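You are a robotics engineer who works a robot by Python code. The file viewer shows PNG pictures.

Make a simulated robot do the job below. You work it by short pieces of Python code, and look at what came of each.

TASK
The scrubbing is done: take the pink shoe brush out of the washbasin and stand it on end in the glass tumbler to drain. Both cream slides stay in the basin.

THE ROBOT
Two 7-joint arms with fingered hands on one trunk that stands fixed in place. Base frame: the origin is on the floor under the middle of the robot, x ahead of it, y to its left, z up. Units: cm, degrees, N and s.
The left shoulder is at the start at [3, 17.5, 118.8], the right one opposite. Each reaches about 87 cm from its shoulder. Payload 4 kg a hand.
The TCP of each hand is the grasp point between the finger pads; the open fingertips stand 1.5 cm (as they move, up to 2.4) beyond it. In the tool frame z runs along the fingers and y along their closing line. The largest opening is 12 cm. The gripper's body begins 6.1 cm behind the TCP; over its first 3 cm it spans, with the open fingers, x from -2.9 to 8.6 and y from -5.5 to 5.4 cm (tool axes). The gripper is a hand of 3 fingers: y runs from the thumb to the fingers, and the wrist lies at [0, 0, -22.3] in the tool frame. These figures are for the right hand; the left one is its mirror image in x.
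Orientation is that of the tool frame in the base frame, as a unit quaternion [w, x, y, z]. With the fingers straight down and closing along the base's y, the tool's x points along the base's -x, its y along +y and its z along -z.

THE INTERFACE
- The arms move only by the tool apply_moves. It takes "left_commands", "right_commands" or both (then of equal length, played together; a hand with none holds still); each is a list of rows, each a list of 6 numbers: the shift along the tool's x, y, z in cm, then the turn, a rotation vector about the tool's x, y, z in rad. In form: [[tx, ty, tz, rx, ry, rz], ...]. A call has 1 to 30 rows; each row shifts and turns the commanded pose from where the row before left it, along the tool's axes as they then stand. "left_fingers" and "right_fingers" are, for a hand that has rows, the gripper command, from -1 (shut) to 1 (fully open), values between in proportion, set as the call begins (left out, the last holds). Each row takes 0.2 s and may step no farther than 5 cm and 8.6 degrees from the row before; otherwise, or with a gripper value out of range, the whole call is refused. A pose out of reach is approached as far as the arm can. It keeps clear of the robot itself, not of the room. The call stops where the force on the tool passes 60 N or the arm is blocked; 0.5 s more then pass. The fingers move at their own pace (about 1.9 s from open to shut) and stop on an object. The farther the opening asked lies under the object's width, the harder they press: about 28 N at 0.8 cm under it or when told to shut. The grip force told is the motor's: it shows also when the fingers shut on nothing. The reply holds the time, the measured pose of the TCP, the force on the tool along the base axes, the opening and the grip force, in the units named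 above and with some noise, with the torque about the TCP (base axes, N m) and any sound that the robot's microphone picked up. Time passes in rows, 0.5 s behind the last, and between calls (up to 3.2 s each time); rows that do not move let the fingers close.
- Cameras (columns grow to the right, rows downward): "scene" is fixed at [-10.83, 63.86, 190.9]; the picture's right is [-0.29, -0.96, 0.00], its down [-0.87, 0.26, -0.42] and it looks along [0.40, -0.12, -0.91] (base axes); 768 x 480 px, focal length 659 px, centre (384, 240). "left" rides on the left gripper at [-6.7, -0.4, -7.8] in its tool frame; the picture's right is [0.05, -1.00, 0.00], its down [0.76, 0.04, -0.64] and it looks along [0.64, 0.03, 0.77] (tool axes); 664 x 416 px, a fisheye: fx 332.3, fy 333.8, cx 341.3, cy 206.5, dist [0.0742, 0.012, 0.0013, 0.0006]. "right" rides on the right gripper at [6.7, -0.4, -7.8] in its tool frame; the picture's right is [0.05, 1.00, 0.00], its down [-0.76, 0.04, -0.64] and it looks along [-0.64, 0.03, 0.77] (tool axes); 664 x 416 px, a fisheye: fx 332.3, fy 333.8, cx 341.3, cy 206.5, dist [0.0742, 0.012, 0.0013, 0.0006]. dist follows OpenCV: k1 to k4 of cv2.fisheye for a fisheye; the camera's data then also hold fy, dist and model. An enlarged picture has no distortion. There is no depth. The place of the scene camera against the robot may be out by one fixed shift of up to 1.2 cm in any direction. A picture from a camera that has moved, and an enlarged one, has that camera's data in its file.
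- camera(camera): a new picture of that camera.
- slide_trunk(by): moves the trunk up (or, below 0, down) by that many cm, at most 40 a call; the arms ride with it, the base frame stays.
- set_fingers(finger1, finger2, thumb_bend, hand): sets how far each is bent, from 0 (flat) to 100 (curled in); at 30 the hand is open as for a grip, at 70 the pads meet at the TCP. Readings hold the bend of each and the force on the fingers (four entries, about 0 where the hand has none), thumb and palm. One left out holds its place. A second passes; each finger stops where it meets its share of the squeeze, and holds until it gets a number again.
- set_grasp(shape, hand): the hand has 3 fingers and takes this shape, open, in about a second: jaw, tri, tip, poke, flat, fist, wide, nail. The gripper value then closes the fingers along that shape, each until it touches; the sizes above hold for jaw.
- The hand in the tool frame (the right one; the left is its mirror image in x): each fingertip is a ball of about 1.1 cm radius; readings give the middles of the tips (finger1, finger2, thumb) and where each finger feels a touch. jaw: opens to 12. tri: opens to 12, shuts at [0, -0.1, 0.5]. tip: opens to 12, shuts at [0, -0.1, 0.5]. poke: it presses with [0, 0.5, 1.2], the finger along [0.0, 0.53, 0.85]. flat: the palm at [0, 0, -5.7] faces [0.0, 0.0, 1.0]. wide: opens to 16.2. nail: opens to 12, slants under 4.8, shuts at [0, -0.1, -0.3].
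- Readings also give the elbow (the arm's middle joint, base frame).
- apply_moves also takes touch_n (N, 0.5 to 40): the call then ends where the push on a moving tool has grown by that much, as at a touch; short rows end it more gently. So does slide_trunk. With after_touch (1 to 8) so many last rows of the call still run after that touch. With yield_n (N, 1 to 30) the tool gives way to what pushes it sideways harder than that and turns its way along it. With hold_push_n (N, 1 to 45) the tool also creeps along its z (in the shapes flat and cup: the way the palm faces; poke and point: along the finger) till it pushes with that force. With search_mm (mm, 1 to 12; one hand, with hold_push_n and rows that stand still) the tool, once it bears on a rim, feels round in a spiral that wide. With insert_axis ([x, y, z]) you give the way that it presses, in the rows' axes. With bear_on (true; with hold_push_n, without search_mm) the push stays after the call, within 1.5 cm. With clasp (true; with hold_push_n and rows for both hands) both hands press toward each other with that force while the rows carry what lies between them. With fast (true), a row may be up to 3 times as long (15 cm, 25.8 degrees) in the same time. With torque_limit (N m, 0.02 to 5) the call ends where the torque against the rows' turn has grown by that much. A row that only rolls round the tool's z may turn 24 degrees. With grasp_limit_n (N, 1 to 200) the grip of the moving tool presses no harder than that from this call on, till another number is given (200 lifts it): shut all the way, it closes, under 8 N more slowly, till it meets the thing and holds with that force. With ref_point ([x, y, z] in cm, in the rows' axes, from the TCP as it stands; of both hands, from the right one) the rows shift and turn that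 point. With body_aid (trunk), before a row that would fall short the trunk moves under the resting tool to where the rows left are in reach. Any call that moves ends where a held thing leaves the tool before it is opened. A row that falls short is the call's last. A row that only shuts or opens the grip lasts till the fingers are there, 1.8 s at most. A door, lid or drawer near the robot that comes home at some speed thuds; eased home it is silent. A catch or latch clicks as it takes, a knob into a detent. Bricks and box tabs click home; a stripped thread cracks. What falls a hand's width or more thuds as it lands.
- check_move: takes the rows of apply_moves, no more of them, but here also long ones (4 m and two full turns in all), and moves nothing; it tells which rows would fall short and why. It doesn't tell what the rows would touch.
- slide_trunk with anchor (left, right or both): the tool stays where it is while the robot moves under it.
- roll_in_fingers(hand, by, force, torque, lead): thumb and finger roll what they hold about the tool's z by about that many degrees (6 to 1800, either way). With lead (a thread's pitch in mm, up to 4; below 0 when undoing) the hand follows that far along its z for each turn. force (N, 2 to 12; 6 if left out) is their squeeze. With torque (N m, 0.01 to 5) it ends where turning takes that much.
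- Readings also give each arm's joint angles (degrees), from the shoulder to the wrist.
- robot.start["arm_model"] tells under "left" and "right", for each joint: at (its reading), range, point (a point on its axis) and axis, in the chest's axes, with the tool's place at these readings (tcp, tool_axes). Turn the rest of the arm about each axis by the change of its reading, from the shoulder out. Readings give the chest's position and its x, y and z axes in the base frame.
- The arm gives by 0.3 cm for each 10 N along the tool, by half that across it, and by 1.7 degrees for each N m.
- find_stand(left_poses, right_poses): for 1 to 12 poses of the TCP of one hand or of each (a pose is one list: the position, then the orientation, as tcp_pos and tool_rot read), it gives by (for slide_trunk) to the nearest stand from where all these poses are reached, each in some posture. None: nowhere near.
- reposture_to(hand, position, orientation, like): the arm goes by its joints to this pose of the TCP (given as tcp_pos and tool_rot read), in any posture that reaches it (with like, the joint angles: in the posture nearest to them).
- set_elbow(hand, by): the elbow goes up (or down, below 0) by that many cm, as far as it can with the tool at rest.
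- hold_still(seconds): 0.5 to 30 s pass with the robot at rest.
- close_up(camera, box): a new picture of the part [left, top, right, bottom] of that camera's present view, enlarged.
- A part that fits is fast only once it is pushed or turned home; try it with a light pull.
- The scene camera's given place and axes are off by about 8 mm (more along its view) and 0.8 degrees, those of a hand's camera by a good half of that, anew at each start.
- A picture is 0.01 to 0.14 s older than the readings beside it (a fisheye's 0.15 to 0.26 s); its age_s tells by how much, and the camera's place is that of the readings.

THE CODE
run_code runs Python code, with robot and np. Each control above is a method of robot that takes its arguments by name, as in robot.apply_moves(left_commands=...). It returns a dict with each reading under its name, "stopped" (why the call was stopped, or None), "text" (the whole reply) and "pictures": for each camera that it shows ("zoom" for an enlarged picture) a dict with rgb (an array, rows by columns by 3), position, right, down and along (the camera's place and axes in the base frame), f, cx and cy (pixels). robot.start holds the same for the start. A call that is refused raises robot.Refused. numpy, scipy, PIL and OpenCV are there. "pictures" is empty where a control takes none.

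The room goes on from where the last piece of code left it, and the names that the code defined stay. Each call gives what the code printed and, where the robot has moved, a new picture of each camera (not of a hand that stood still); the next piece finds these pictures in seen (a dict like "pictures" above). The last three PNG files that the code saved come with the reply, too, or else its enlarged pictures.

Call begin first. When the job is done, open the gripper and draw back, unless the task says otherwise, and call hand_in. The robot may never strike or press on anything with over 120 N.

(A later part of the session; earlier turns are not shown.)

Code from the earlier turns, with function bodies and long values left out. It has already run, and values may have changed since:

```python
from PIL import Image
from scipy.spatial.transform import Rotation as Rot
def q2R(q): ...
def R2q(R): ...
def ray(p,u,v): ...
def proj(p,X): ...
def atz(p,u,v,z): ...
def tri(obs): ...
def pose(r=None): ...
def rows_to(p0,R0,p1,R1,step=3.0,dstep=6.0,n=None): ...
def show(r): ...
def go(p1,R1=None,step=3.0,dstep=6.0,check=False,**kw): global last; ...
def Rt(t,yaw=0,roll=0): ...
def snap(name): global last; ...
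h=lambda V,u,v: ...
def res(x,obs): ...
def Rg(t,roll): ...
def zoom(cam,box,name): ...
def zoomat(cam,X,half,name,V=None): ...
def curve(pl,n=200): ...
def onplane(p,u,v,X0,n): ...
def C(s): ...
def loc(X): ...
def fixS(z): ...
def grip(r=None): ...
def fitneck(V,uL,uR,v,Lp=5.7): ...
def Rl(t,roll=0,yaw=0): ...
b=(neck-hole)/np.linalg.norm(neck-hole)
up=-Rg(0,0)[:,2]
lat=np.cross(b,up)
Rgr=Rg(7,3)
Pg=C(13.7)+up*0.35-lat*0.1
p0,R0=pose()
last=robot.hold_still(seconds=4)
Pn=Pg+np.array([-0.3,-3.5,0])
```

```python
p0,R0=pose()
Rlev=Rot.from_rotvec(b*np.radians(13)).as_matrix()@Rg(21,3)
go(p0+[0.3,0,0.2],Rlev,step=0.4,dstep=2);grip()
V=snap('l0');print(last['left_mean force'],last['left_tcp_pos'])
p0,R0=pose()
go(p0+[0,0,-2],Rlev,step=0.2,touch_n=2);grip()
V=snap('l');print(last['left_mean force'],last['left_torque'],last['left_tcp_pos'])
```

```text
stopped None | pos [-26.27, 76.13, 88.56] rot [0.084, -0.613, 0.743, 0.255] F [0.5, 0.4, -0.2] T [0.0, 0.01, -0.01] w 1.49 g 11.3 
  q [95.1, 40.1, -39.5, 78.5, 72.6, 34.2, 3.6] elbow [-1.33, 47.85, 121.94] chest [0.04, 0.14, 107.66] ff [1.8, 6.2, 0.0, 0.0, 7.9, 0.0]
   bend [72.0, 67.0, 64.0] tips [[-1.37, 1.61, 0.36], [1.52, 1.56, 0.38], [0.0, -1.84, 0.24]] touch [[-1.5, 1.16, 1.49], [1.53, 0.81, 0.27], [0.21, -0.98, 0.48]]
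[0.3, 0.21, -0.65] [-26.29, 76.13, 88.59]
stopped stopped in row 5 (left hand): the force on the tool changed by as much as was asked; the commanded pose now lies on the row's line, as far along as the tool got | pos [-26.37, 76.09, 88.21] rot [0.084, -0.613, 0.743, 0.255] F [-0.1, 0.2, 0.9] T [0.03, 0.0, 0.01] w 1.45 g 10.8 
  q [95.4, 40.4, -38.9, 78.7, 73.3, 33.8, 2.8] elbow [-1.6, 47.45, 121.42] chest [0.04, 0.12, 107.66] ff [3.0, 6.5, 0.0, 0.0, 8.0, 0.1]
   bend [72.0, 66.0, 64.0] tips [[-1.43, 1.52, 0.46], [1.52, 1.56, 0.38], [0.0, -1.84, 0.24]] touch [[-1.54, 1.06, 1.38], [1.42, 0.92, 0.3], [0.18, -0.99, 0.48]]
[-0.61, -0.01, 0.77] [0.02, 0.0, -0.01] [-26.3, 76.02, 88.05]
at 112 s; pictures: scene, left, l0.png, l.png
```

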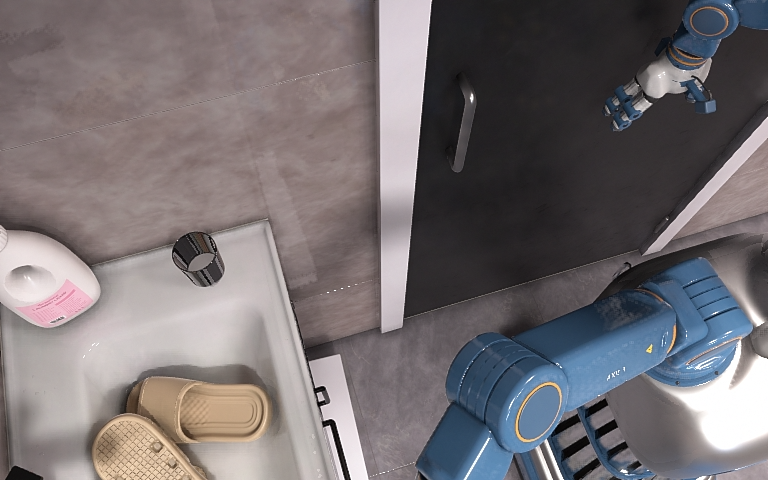

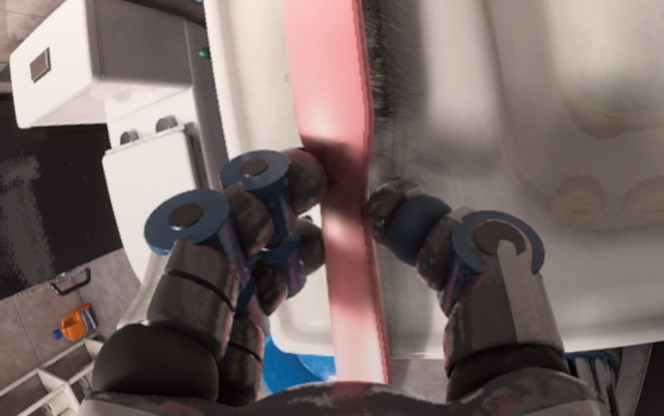

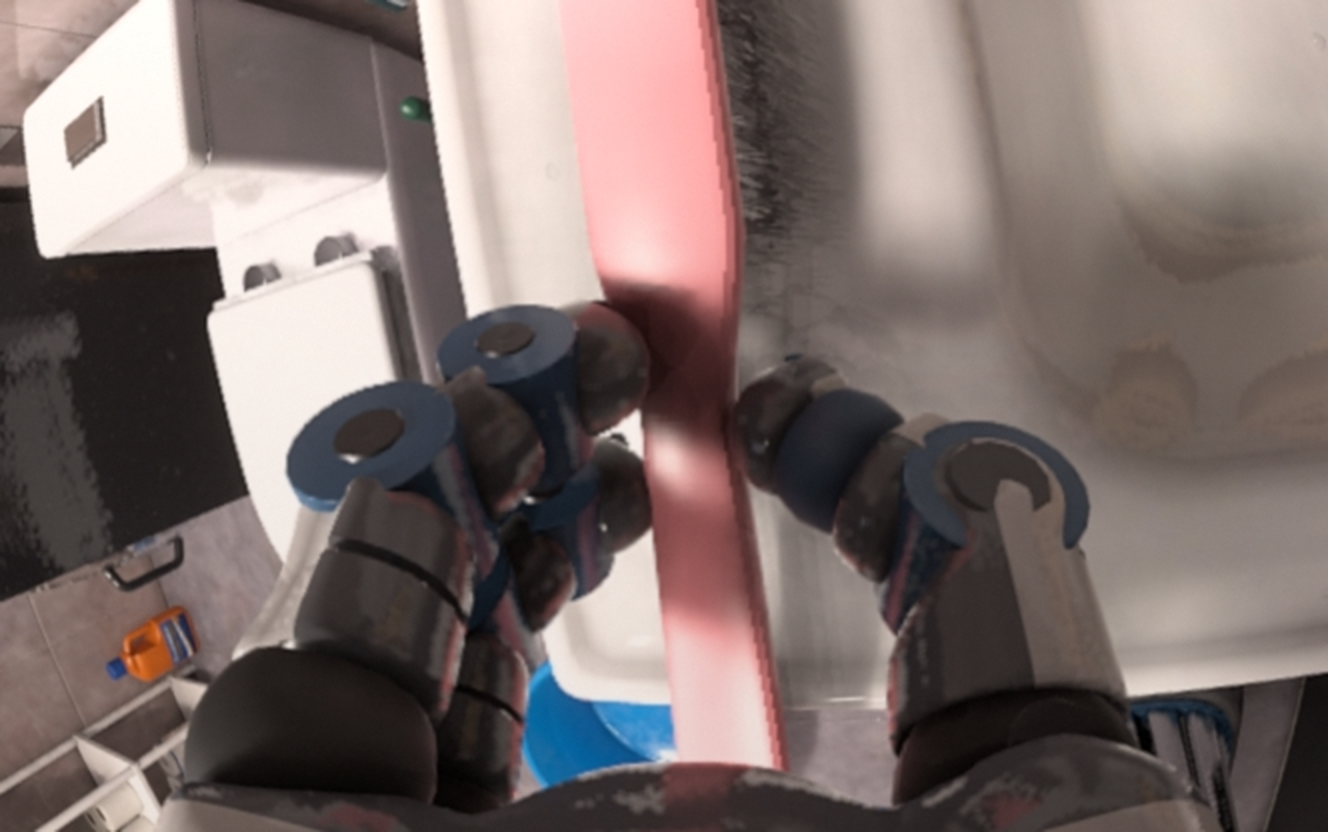

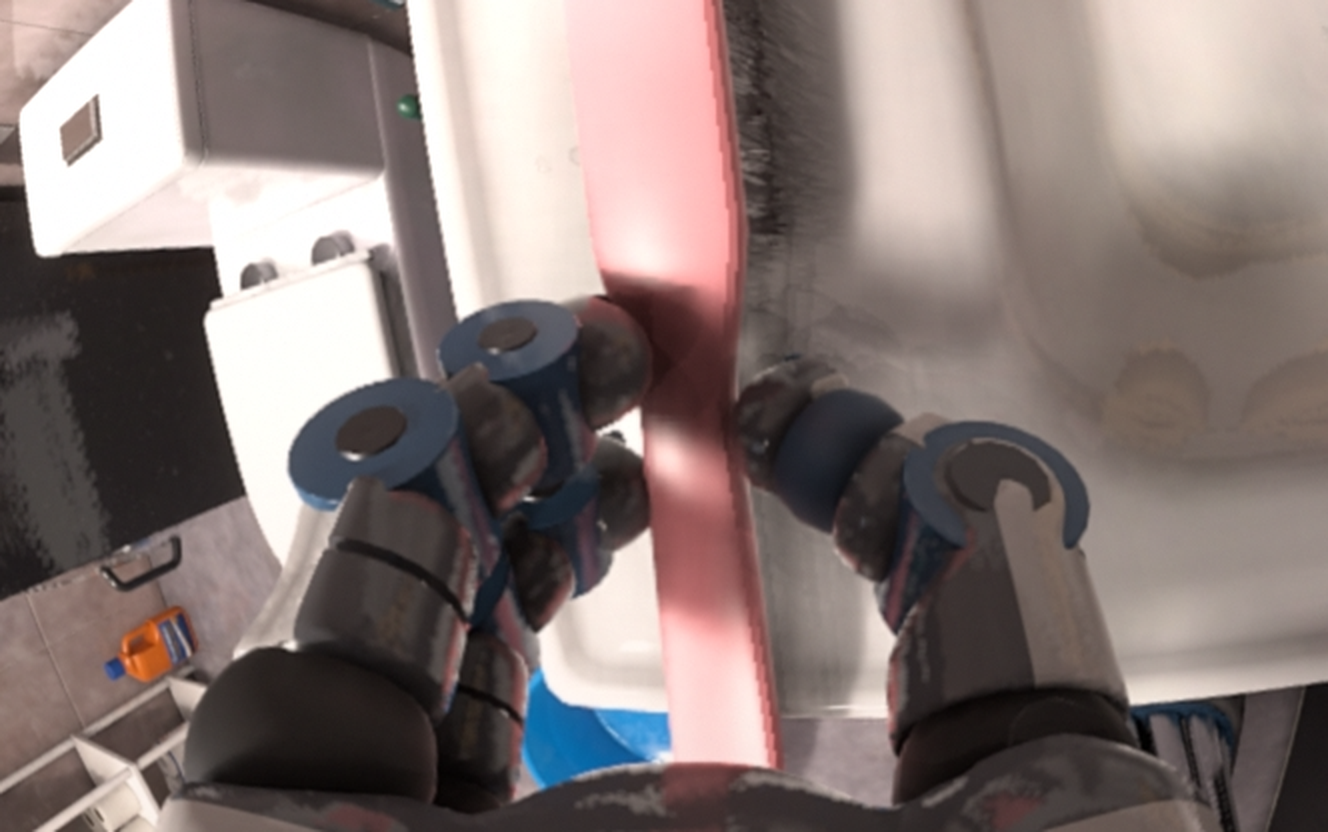

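```python
p0,R0=pose()
last=robot.apply_moves(left_commands=[[0]*6]*4,left_fingers=-1,grasp_limit_n=3);grip()
go(p0+[0,0,-0.5],R0,step=0.15,touch_n=3);grip()
last=robot.apply_moves(left_commands=[[0]*6]*8,left_fingers=-0.3);show(last);grip()
V=robot.camera(camera='left')['pictures']['left'];Image.fromarray(V['rgb']).resize((1328,832),Image.LANCZOS).save('l0.png')
p0,R0=pose()
go(p0-R0[:,2]*5,R0,step=0.7)
go([-21,77,95],Rl(38,22,0),step=1.5,dstep=4)
V9=snap('l');Z9=zoomat('left',[-26,78,86],170,'z9')
```

```text
bend [72.0, 66.0, 64.0] tips [[-1.48, 1.58, 0.36], [1.58, 1.71, 0.49], [0.0, -1.98, 0.29]] touch [[-1.73, 1.18, 1.54], [1.4, 0.75, 0.3], [0.14, -1.0, 0.42]]
stopped stopped in row 4 (left hand): the force on the tool changed by as much as was asked; the commanded pose now lies on the row's line, as far along as the tool got | pos [-26.18, 75.97, 87.9] rot [0.083, -0.614, 0.742, 0.256] F [-0.6, 0.1, 1.9] T [0.1, 0.0, -0.03] w 1.5 g 2.9 
  q [95.6, 40.5, -38.5, 78.9, 73.7, 33.4, 2.2] elbow [-1.39, 47.55, 121.64] chest [0.05, 0.11, 107.66] ff [3.9, 2.6, 0.1, 0.1, 2.8, 0.1]
   bend [72.0, 65.0, 64.0] tips [[-1.56, 1.66, 0.37], [1.54, 1.78, 0.51], [0.0, -1.98, 0.29]] touch [[-1.32, 1.09, 1.21], [1.39, 0.92, 0.32], [0.17, -1.0, 0.48]]
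stopped None | pos [-26.32, 76.16, 87.84] rot [0.084, -0.613, 0.743, 0.255] F [-0.9, 0.4, 0.1] T [-0.01, 0.04, 0.02] w 4.05 g 0.1 
  q [95.5, 40.6, -38.7, 78.7, 73.5, 33.6, 2.6] elbow [-1.53, 47.71, 121.33] chest [0.04, 0.12, 107.66] ff [0.0, 0.0, 0.0, 0.1, 0.0, 0.0]
   bend [56.0, 56.0, 57.0] tips [[-1.53, 3.14, 0.46], [1.46, 3.03, 0.49], [0.08, -3.23, 0.4]] touch None
stopped None | pos [-25.32, 73.62, 92.11] rot [0.083, -0.614, 0.742, 0.256] F [-0.1, -0.4, 0.7] T [-0.01, -0.01, -0.01] w 4.05 g 0.2 
  q [92.5, 32.3, -40.9, 86.5, 70.1, 33.8, 1.9] elbow [-0.07, 45.13, 125.84] chest [0.05, 0.13, 107.66] ff [0.0, 0.0, 0.0, 0.0, 0.0, 0.1]
stopped None | pos [-21.02, 77.13, 95.18] rot [0.102, -0.611, 0.702, 0.352] F [-0.2, 0.0, 0.8] T [-0.01, 0.0, -0.03] w 4.08 g 0.0 
  q [87.4, 25.9, -34.5, 93.0, 85.5, 15.4, -10.5] elbow [1.74, 43.59, 128.43] chest [0.03, 0.12, 107.66] ff [0.0, 0.0, 0.1, 0.0, 0.0, 0.0]
at 121 s; pictures: scene, left, l0.png, l.png, z9.png
```

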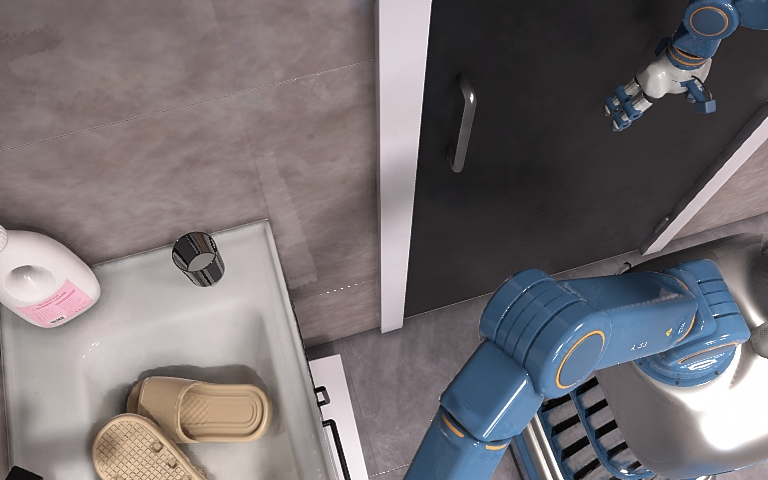

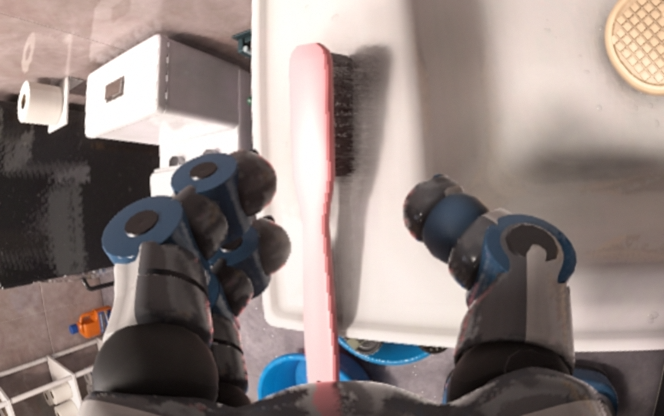

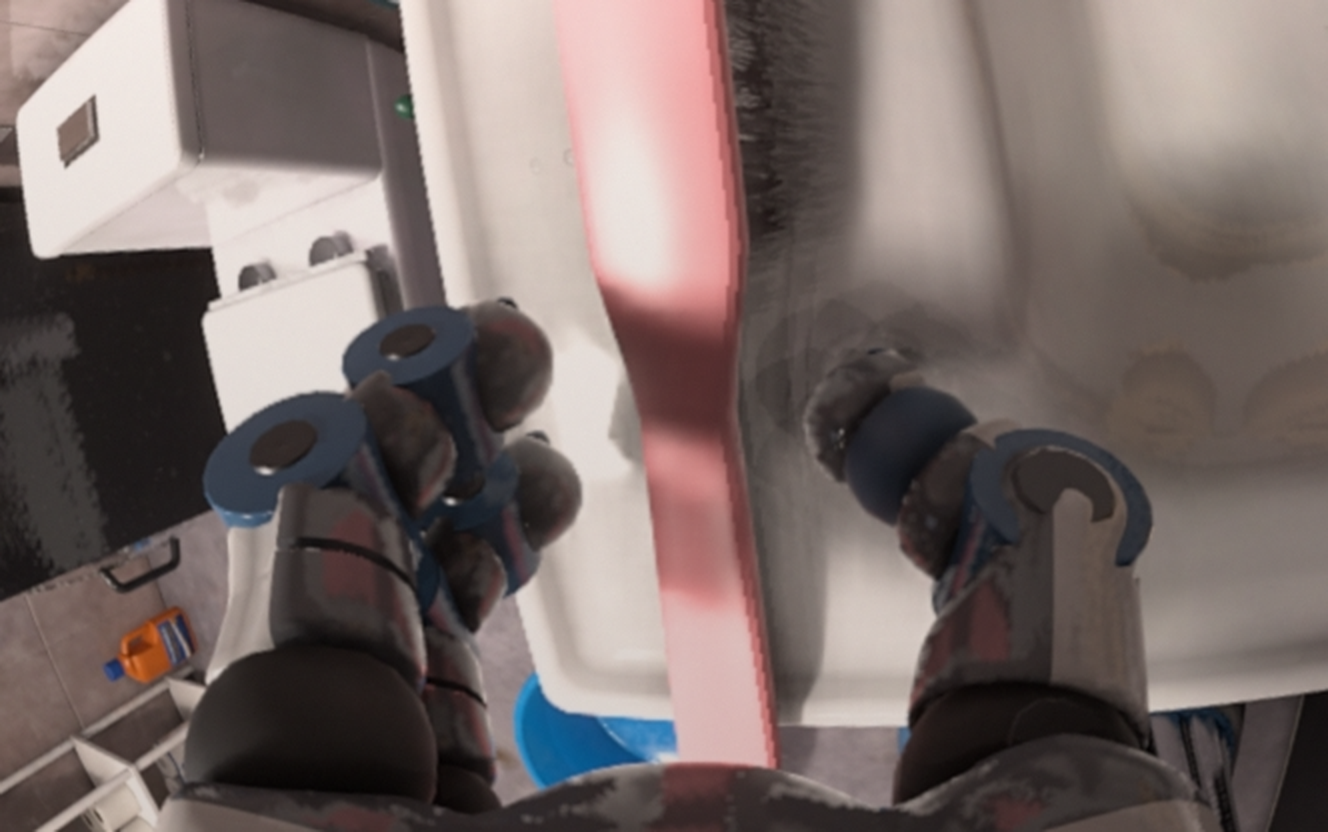

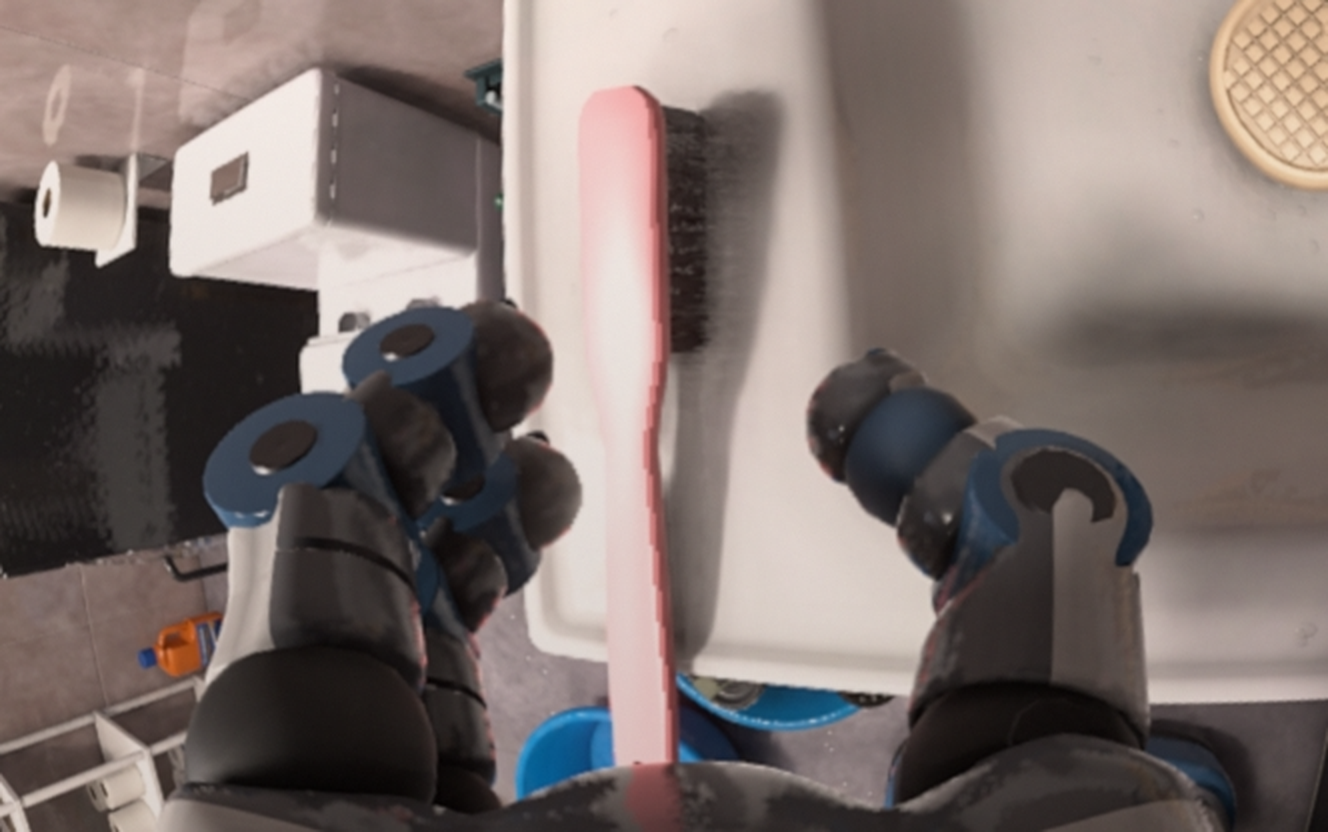

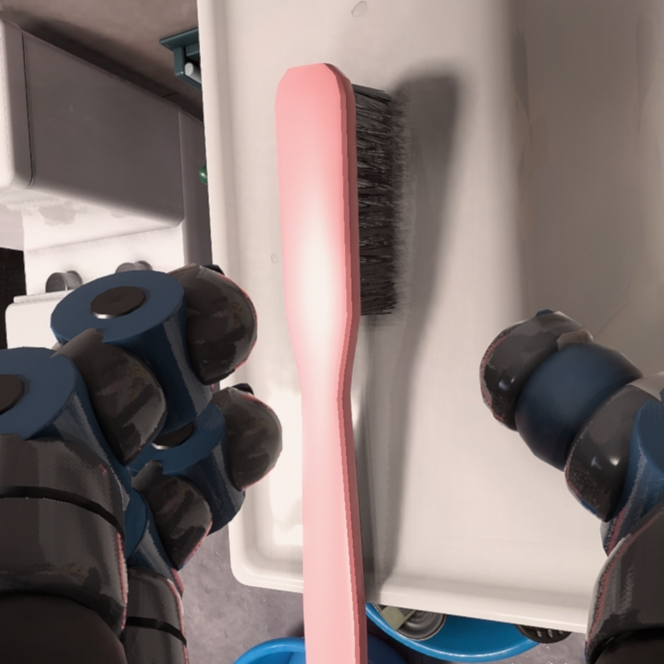

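```python
go([-28.5,76.5,95.5],Rl(36,-12,0),step=1.5,dstep=4,left_fingers=-0.15)
V8=snap('l');Z8=zoomat('left',[-26,78,86],170,'z8')
```

```text
stopped None | pos [-28.6, 76.29, 95.39] rot [-0.284, 0.693, -0.646, -0.148] F [-1.2, 0.5, -0.1] T [0.0, -0.03, 0.0] w 5.05 g 0.0 
  q [113.1, 41.3, -32.9, 64.8, 79.6, 62.8, 18.4] elbow [-8.3, 45.54, 121.74] chest [-0.03, 0.14, 107.71] ff [0.0, 0.1, 0.0, 0.1, 0.1, 0.0]
at 124 s; pictures: scene, left, l.png, z8.png
```

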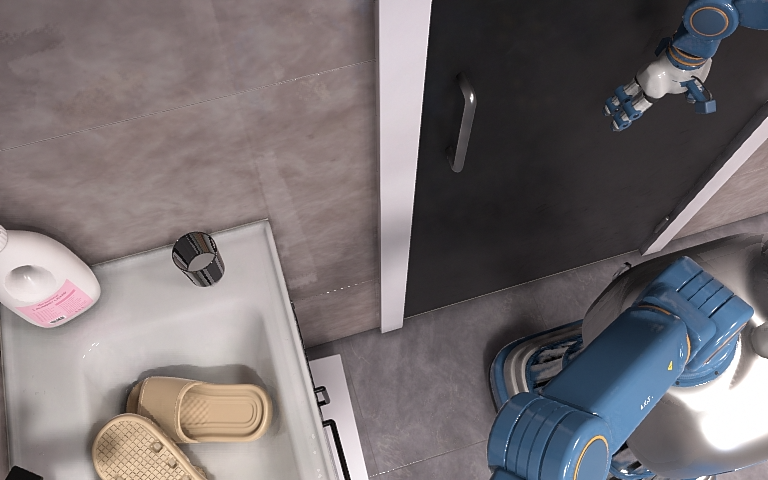

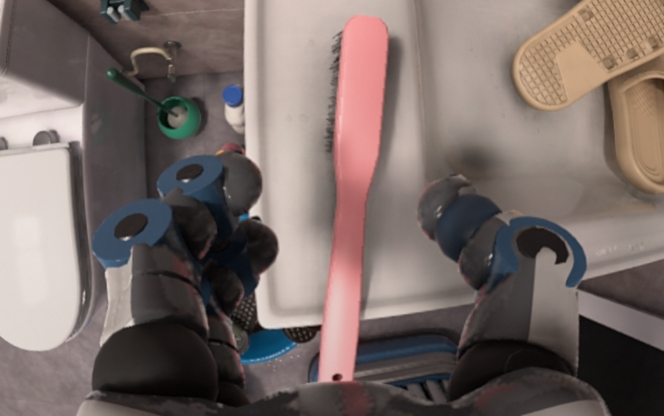

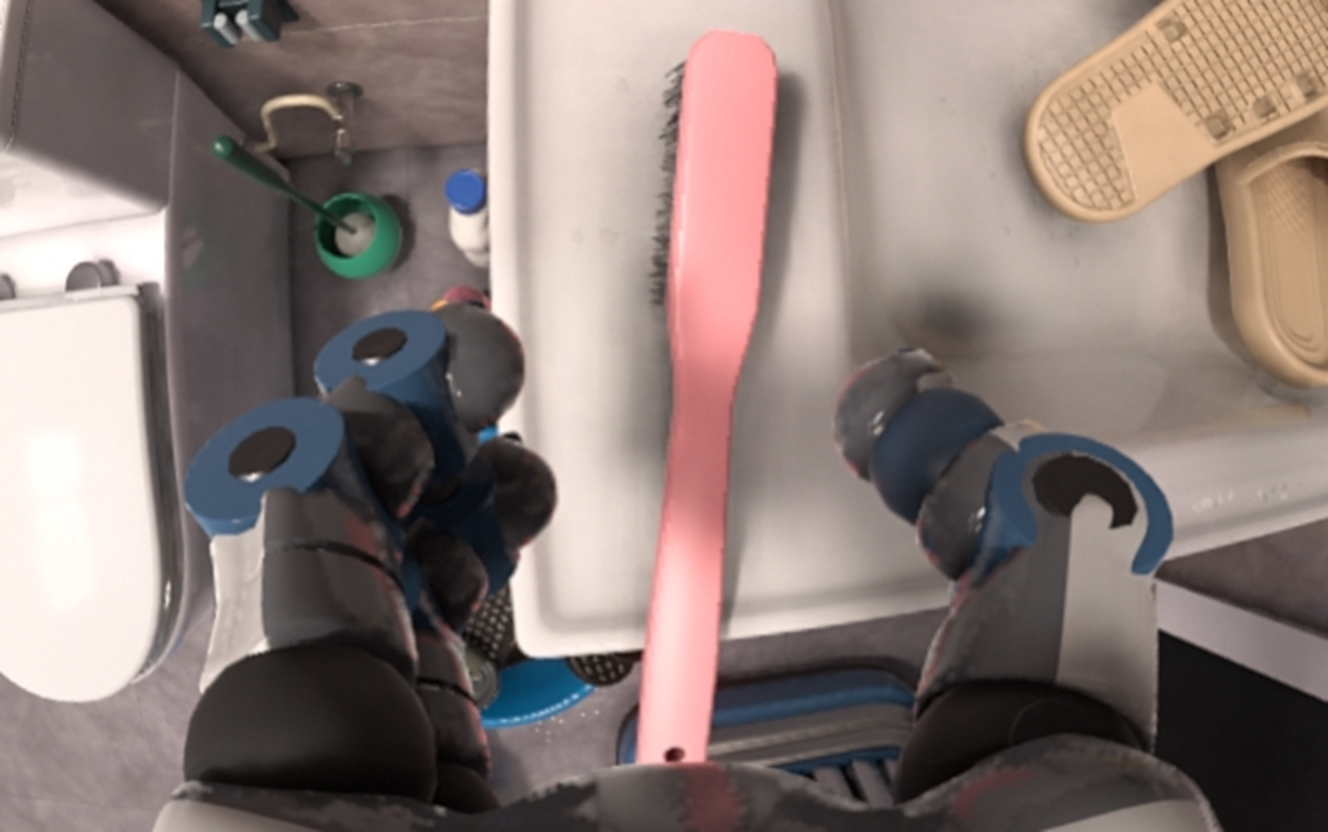

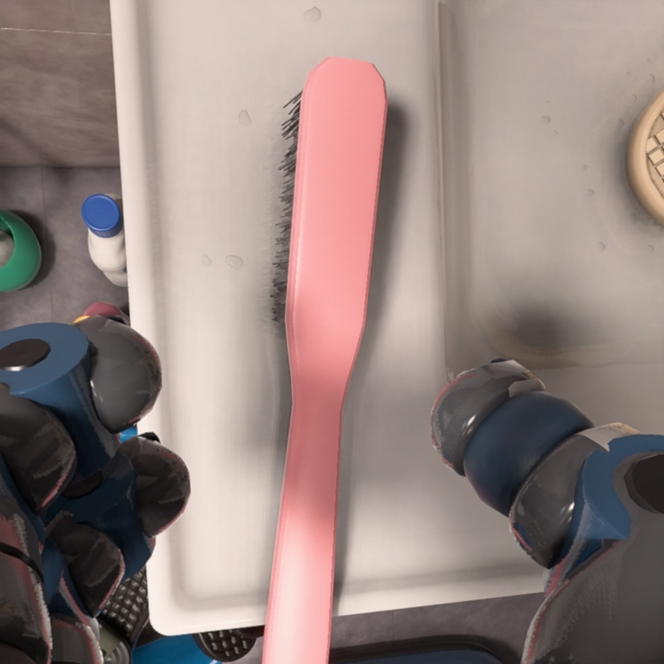

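```python
nL,e1=tri([(Z8,296,402),(Z9,302,396)]);nR,e2=tri([(Z8,341,405),(Z9,338,398)]);print(nL,nR,e1,e2)
sL,e1=tri([(Z8,292,319),(Z9,288,316)]);sR,e2=tri([(Z8,363,324),(Z9,349,318)]);print(sL,sR,e1,e2)
tL,e1=tri([(Z8,329,57),(Z9,290,68)]);tR,e2=tri([(Z8,371,63),(Z9,324,63)]);print(tL,tR,e1,e2)
neck=(nL+nR)/2;tip=(tL+tR)/2;b=(tip-neck)/np.linalg.norm(tip-neck);print(b,np.linalg.norm(tip-neck))
hole=neck-b*12.05;print('hole pred',hole,proj(V8,hole)*2)
up=-Rg(0,0)[:,2];lat=np.cross(b,up)
for s in (18.5,19.5):
    for t in (0,4,8,12):
        for ro in (0,4):
            P=C(s)-up*0.5;R=Rg(t,ro);W=P-22.3*R[:,2]
            print(s,t,ro,P,W,round(np.linalg.norm(W-[2.9,17.5,107.8]),1))
```

```text
[-27.22  76.1   86.81] [-25.73  75.98  86.97] [0.05, 0.05] [0.0, 0.0]
[-27.32  78.83  87.3 ] [-24.99  78.61  87.35] [0.01, 0.01] [0.01, 0.01]
[-26.07  86.36  88.45] [-24.83  86.18  88.57] [0.04, 0.04] [0.03, 0.03]
[0.1  0.98 0.16] 10.407846480347507
hole pred [-27.67  64.19  85.02] [672.85 744.77]
18.5 0 0 [-25.98  80.96  86.66] [-26.33  77.51 108.69] 66.8
18.5 0 4 [-25.98  80.96  86.66] [-24.78  77.36 108.63] 66.0
18.5 4 0 [-25.98  80.96  86.66] [-26.48  75.99 108.39] 65.5
18.5 4 4 [-25.98  80.96  86.66] [-24.94  75.84 108.34] 64.6
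18.5 8 0 [-25.98  80.96  86.66] [-26.63  74.49 107.99] 64.2
18.5 8 4 [-25.98  80.96  86.66] [-25.1   74.35 107.94] 63.4
18.5 12 0 [-25.98  80.96  86.66] [-26.78  73.03 107.48] 63.0
18.5 12 4 [-25.98  80.96  86.66] [-25.26  72.88 107.43] 62.1
19.5 0 0 [-25.88  81.94  86.81] [-26.23  78.49 108.84] 67.6
19.5 0 4 [-25.88  81.94  86.81] [-24.68  78.35 108.79] 66.8
19.5 4 0 [-25.88  81.94  86.81] [-26.38  76.97 108.55] 66.3
19.5 4 4 [-25.88  81.94  86.81] [-24.84  76.83 108.49] 65.5
19.5 8 0 [-25.88  81.94  86.81] [-26.53  75.48 108.14] 65.0
19.5 8 4 [-25.88  81.94  86.81] [-25.    75.33 108.09] 64.2
19.5 12 0 [-25.88  81.94  86.81] [-26.68  74.01 107.64] 63.8
19.5 12 4 [-25.88  81.94  86.81] [-25.16  73.87 107.59] 63.0
at 124 s; pictures: none, as the robot has not moved
```

```python
Rgr=Rg(10,2);Pg=C(19.2)-up*0.5-lat*0.1
W=Pg-22.3*Rgr[:,2];print(W,np.linalg.norm(W-[2.9,17.5,107.8]))
go(Pg-Rgr[:,2]*4.5,Rgr,step=1.5,dstep=4);last=robot.hold_still(seconds=0.5)
go(Pg,Rgr,step=0.5,dstep=3,touch_n=3);last=robot.hold_still(seconds=0.5)
p0,R0=pose()
if np.linalg.norm(p0-Pg)>0.15 and not last['stopped']: go(Pg,Rgr,step=0.3,touch_n=3);last=robot.hold_still(seconds=0.5)
p0,R0=pose();print(p0,Pg)
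for tp in last['left_fingertips']:print(loc(p0+R0@np.array(tp)))
V=robot.camera(camera='left')['pictures']['left'];Image.fromarray(V['rgb']).resize((1328,832),Image.LANCZOS).save('l0.png')
last=robot.apply_moves(left_commands=[[0]*6]*8,left_fingers=-1,grasp_limit_n=7)
last=robot.hold_still(seconds=1.5);show(last);grip()
p0,R0=pose()
for tp in last['left_fingertips']:print(loc(p0+R0@np.array(tp)))
Zq=zoom('left',[190,20,490,320],'zq')
```

```text
[-25.97  74.38 107.84] 63.7884064152058
stopped None | pos [-25.95, 80.26, 90.91] rot [0.113, -0.663, 0.729, 0.123] F [-1.3, 1.1, -0.7] T [0.0, 0.04, -0.01] w 5.05 g 0.1 
  q [106.3, 53.9, -42.7, 38.8, 60.7, 66.2, 38.3] elbow [-7.52, 48.61, 114.72] chest [-0.03, -0.06, 107.62] ff [0.0, 0.0, 0.0, 0.0, 0.0, 0.0]
stopped None | pos [-26.13, 81.65, 86.82] rot [0.108, -0.661, 0.733, 0.121] F [0.2, 0.1, -0.5] T [0.04, 0.0, -0.01] w 5.05 g 0.1 
  q [109.9, 62.5, -41.7, 25.9, 60.7, 66.7, 43.6] elbow [-9.88, 48.34, 110.05] chest [-0.02, -0.05, 107.62] ff [0.1, 0.1, 0.0, 0.1, 0.0, 0.1]
[-26.13  81.65  86.8 ] [-26.01  81.66  86.76]
[20.84 -3.88  0.57]
[17.8  -3.86  1.05]
[19.23  3.55  1.03]
stopped None | pos [-26.13, 81.65, 86.8] rot [0.109, -0.661, 0.733, 0.12] F [0.5, -0.5, -0.4] T [0.03, -0.01, -0.01] w 2.35 g 6.8 
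  q [109.9, 62.4, -41.7, 25.9, 60.7, 66.6, 43.6] elbow [-9.88, 48.34, 110.05] chest [-0.03, -0.04, 107.62] ff [3.9, 3.9, 0.1, 0.0, 7.9, 0.0]
   bend [60.0, 60.0, 63.0] tips [[-1.62, 2.56, 0.46], [1.5, 2.48, 0.51], [0.01, -2.3, 0.47]] touch [[-1.64, 1.71, 0.51], [1.53, 1.55, 0.5], [0.0, -1.37, 0.33]]
[20.87 -2.78  0.56]
[17.8  -2.72  1.14]
[19.25  2.07  1.  ]
at 133 s; pictures: scene, left, l0.png, zq.png
```

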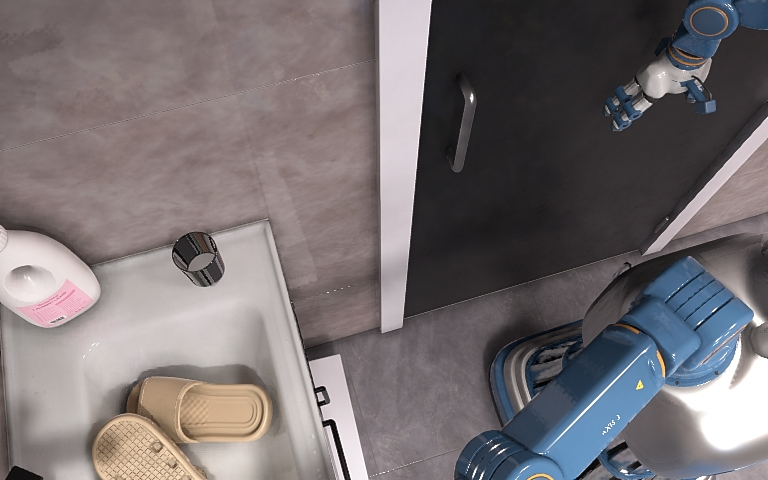

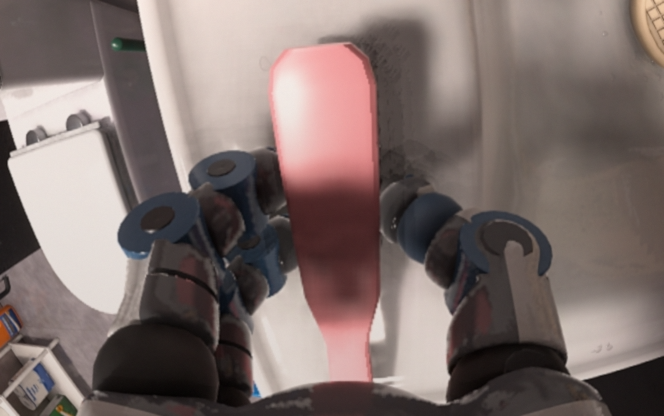

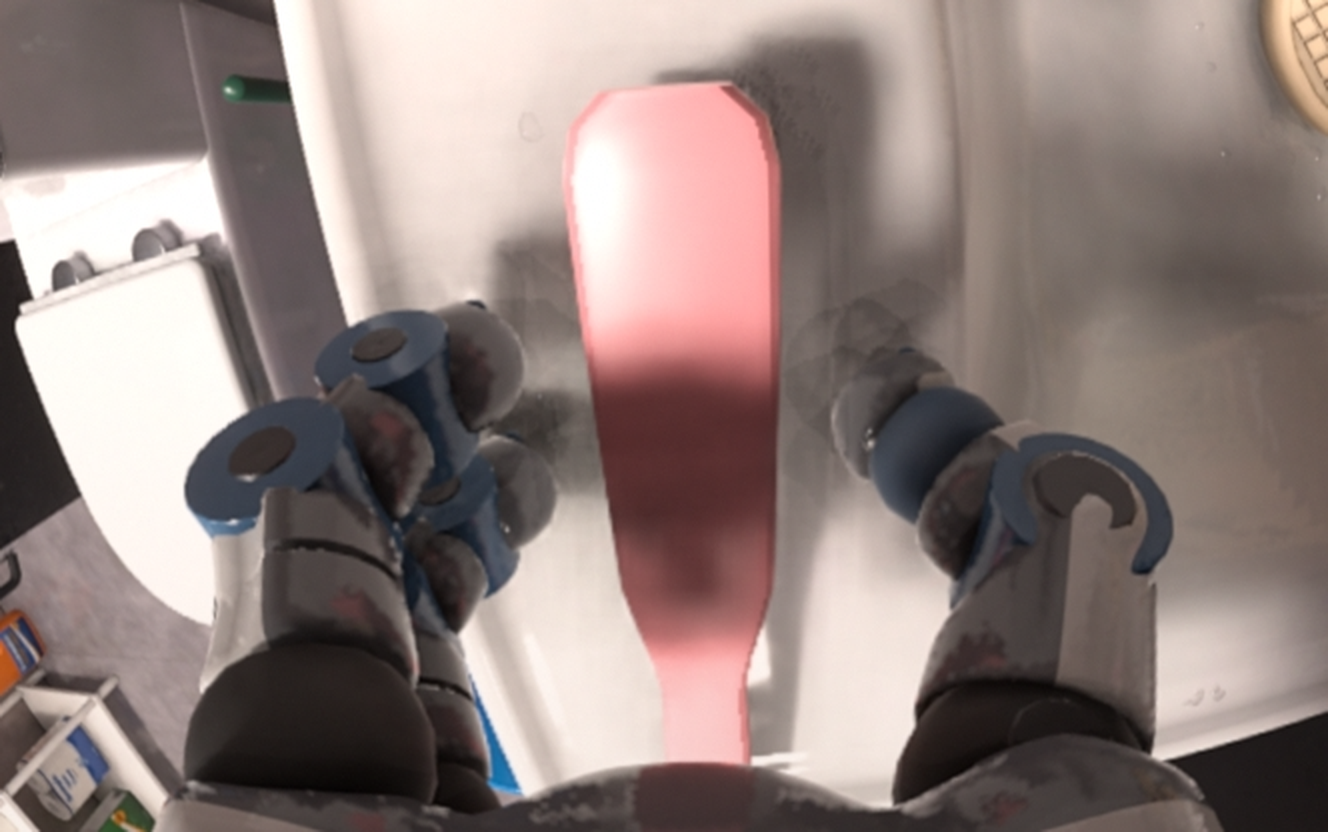

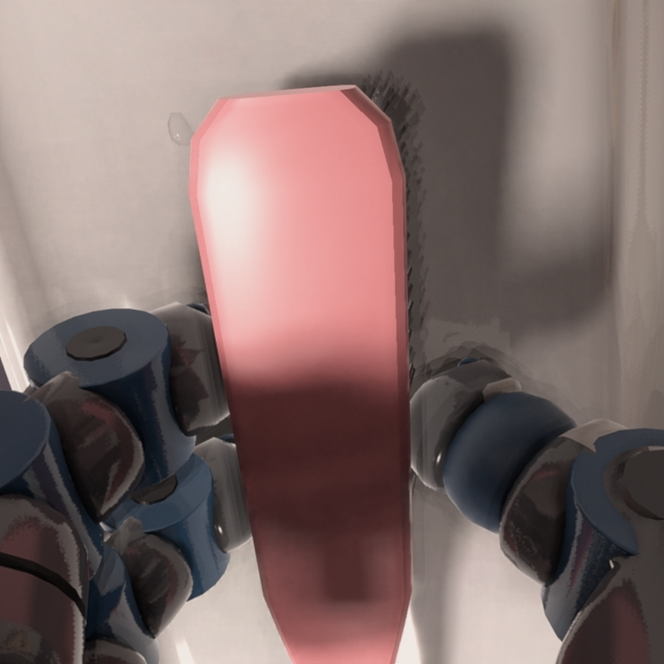

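```python
last=robot.apply_moves(left_commands=[[0]*6]*3,left_fingers=-1,grasp_limit_n=15);grip()
p0,R0=pose()
go(p0+[0.3,-0.6,3],R0,step=0.5);grip()
Za1=zoom('left',[150,20,530,400],'za1')
last=robot.hold_still(seconds=3);show(last);grip();print(last['left_mean force'])
Za2=zoom('left',[150,20,530,400],'za2')
```

```text
bend [60.0, 61.0, 63.0] tips [[-1.62, 2.56, 0.46], [1.46, 2.42, 0.49], [-0.04, -2.21, 0.3]] touch [[-1.65, 1.74, 0.38], [1.52, 1.6, 0.44], [0.07, -1.3, 0.41]]
stopped None | pos [-25.91, 81.11, 89.89] rot [0.108, -0.661, 0.733, 0.12] F [0.3, 0.0, -0.3] T [0.04, -0.02, 0.0] w 2.49 g 15.3 
  q [108.2, 57.3, -41.8, 32.2, 59.7, 67.4, 41.4] elbow [-8.61, 48.55, 113.1] chest [-0.04, -0.04, 107.62] ff [6.9, 7.5, 0.0, 0.1, 14.5, 0.0]
   bend [60.0, 61.0, 63.0] tips [[-1.62, 2.56, 0.46], [1.46, 2.42, 0.49], [-0.04, -2.21, 0.3]] touch [[-1.58, 1.69, 0.34], [1.54, 1.6, 0.38], [0.0, -1.22, 0.37]]
stopped None | pos [-25.88, 81.13, 89.9] rot [0.109, -0.661, 0.733, 0.12] F [-0.3, 0.4, -0.1] T [0.01, 0.01, 0.03] w 2.43 g 15.3 
  q [108.1, 57.3, -41.8, 32.2, 59.8, 67.4, 41.4] elbow [-8.59, 48.67, 113.1] chest [-0.03, -0.04, 107.62] ff [7.9, 7.5, 0.1, 0.1, 15.2, 0.0]
   bend [61.0, 61.0, 63.0] tips [[-1.62, 2.56, 0.46], [1.46, 2.42, 0.49], [-0.05, -2.24, 0.29]] touch [[-1.57, 1.63, 0.48], [1.46, 1.56, 0.32], [-0.05, -1.45, 0.42]]
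[-0.06, 0.01, -0.61]
at 138 s; pictures: scene, left, za1.png, za2.png
```

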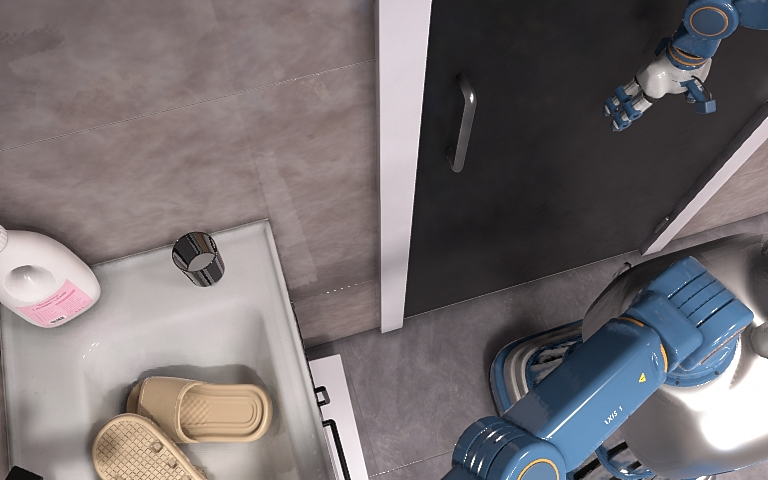

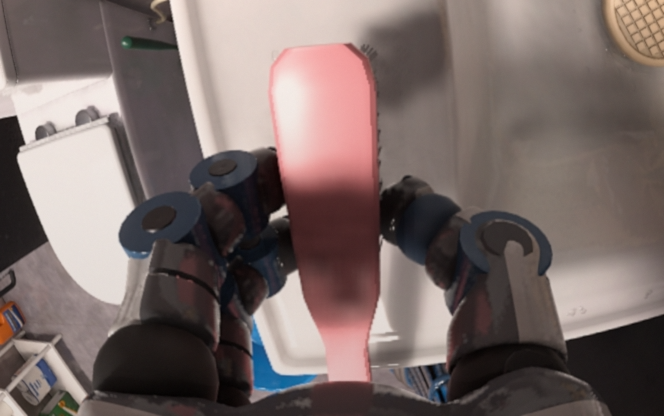

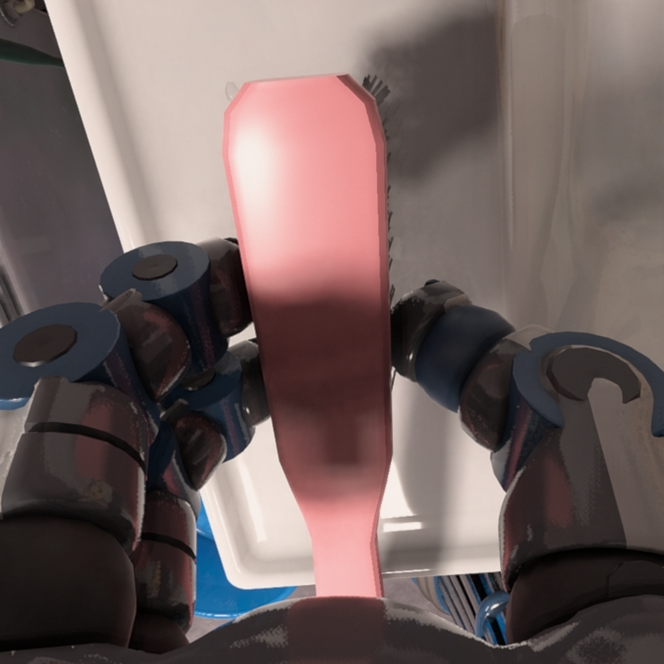

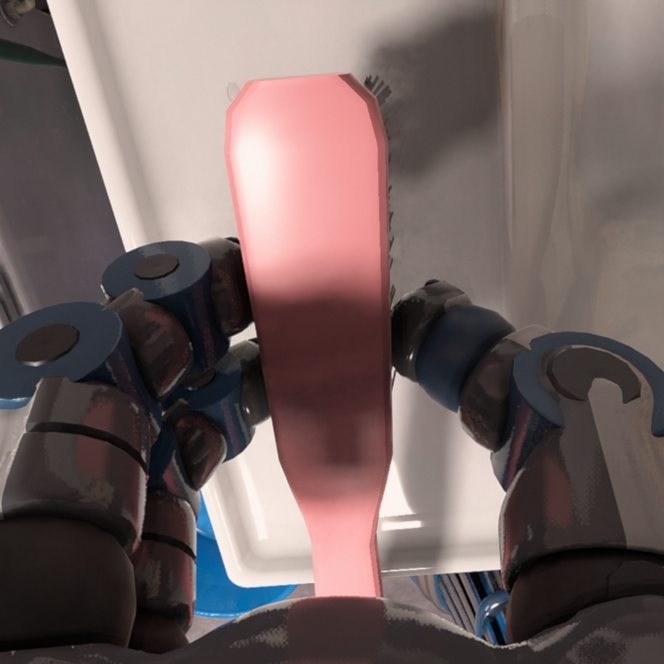

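```python
pG=np.array([-26.13,81.65,86.8]);RG=q2R([0.109,-0.661,0.733,0.12])
foot_t=RG.T@(C(0)-lat*0.3-pG);b_t=RG.T@b;up_t=RG.T@up
print(foot_t,b_t,up_t)
def foot():
    p0,R0=pose();return p0+R0@foot_t
go([-21,79,100],Rl(36,0,-4),step=1.2,dstep=2.5);grip();print('foot',foot())
go([-6,80,111],Rl(65,0,-5),step=1.5,dstep=2.5);grip();print('foot',foot())
last=robot.slide_trunk(by=6,anchor='left');show(last)
go([24,80,113],Rl(66,0,-15),step=1.8,dstep=2.5);grip();print('foot',foot())
T1=snap('l')
Zt1=zoomat('left',[38.2,80.2,89],70,'zt1')
Zsc=zoomat('scene',[26,78,103],110,'zsc')
```

```text
[18.84  0.04 -3.66] [-0.99  0.    0.17] [-0.17  0.03 -0.99]
stopped None | pos [-20.97, 78.94, 99.82] rot [0.226, -0.649, 0.695, 0.213] F [0.1, 0.8, -1.2] T [0.01, 0.02, -0.02] w 2.42 g 14.6 
  q [95.8, 30.2, -39.1, 74.9, 71.1, 49.4, 17.8] elbow [-1.21, 44.9, 127.02] chest [-0.02, -0.06, 107.65] ff [8.2, 6.8, 0.0, 0.0, 14.8, 0.0]
   bend [61.0, 61.0, 63.0] tips [[-1.42, 2.49, 0.46], [1.46, 2.42, 0.49], [-0.07, -2.31, 0.39]] touch [[-1.63, 1.68, 0.42], [1.49, 1.56, 0.42], [-0.02, -1.41, 0.48]]
foot [-22.21  61.61  91.66]
stopped None | pos [-5.95, 80.0, 110.96] rot [0.395, -0.571, 0.621, 0.364] F [-0.7, 0.9, -0.7] T [0.0, -0.01, 0.02] w 2.42 g 14.6 
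  q [80.4, 6.0, -28.5, 102.8, 118.9, 26.8, -32.6] elbow [2.02, 35.2, 136.24] chest [-0.02, -0.04, 107.65] ff [8.0, 6.8, 0.0, 0.1, 14.8, 0.0]
   bend [61.0, 61.0, 63.0] tips [[-1.42, 2.49, 0.46], [1.46, 2.42, 0.49], [-0.07, -2.31, 0.39]] touch [[-1.61, 1.69, 0.4], [1.47, 1.53, 0.44], [0.04, -1.43, 0.39]]
foot [-6.95 68.75 95.44]
stopped None | pos [-5.92, 80.0, 110.96] rot [0.395, -0.571, 0.621, 0.363] F [-0.4, 0.0, -0.9] T [-0.04, -0.01, 0.01] w 2.42 g 14.8 
  q [80.2, 12.4, -29.5, 106.0, 132.5, 33.4, -44.9] elbow [2.85, 38.11, 139.58] chest [-0.01, -0.08, 113.41] ff [8.2, 6.9, 0.0, 0.0, 15.1, 0.0]
stopped None | pos [24.04, 79.87, 113.14] rot [0.431, -0.511, 0.665, 0.332] F [0.5, -0.7, 0.0] T [-0.03, -0.02, 0.01] w 2.43 g 14.9 
  q [16.5, 23.1, -64.9, 100.8, 165.0, 18.6, -60.3] elbow [16.21, 34.61, 139.15] chest [0.08, -0.01, 113.59] ff [8.1, 6.9, 0.1, 0.1, 15.0, 0.0]
   bend [61.0, 61.0, 63.0] tips [[-1.65, 2.39, 0.4], [1.46, 2.42, 0.49], [-0.07, -2.31, 0.39]] touch [[-1.58, 1.54, 0.44], [1.52, 1.53, 0.46], [-0.01, -1.43, 0.42]]
foot [21.15 69.23 97.43]
at 150 s; pictures: scene, right, left, l.png, zt1.png, zsc.png
```

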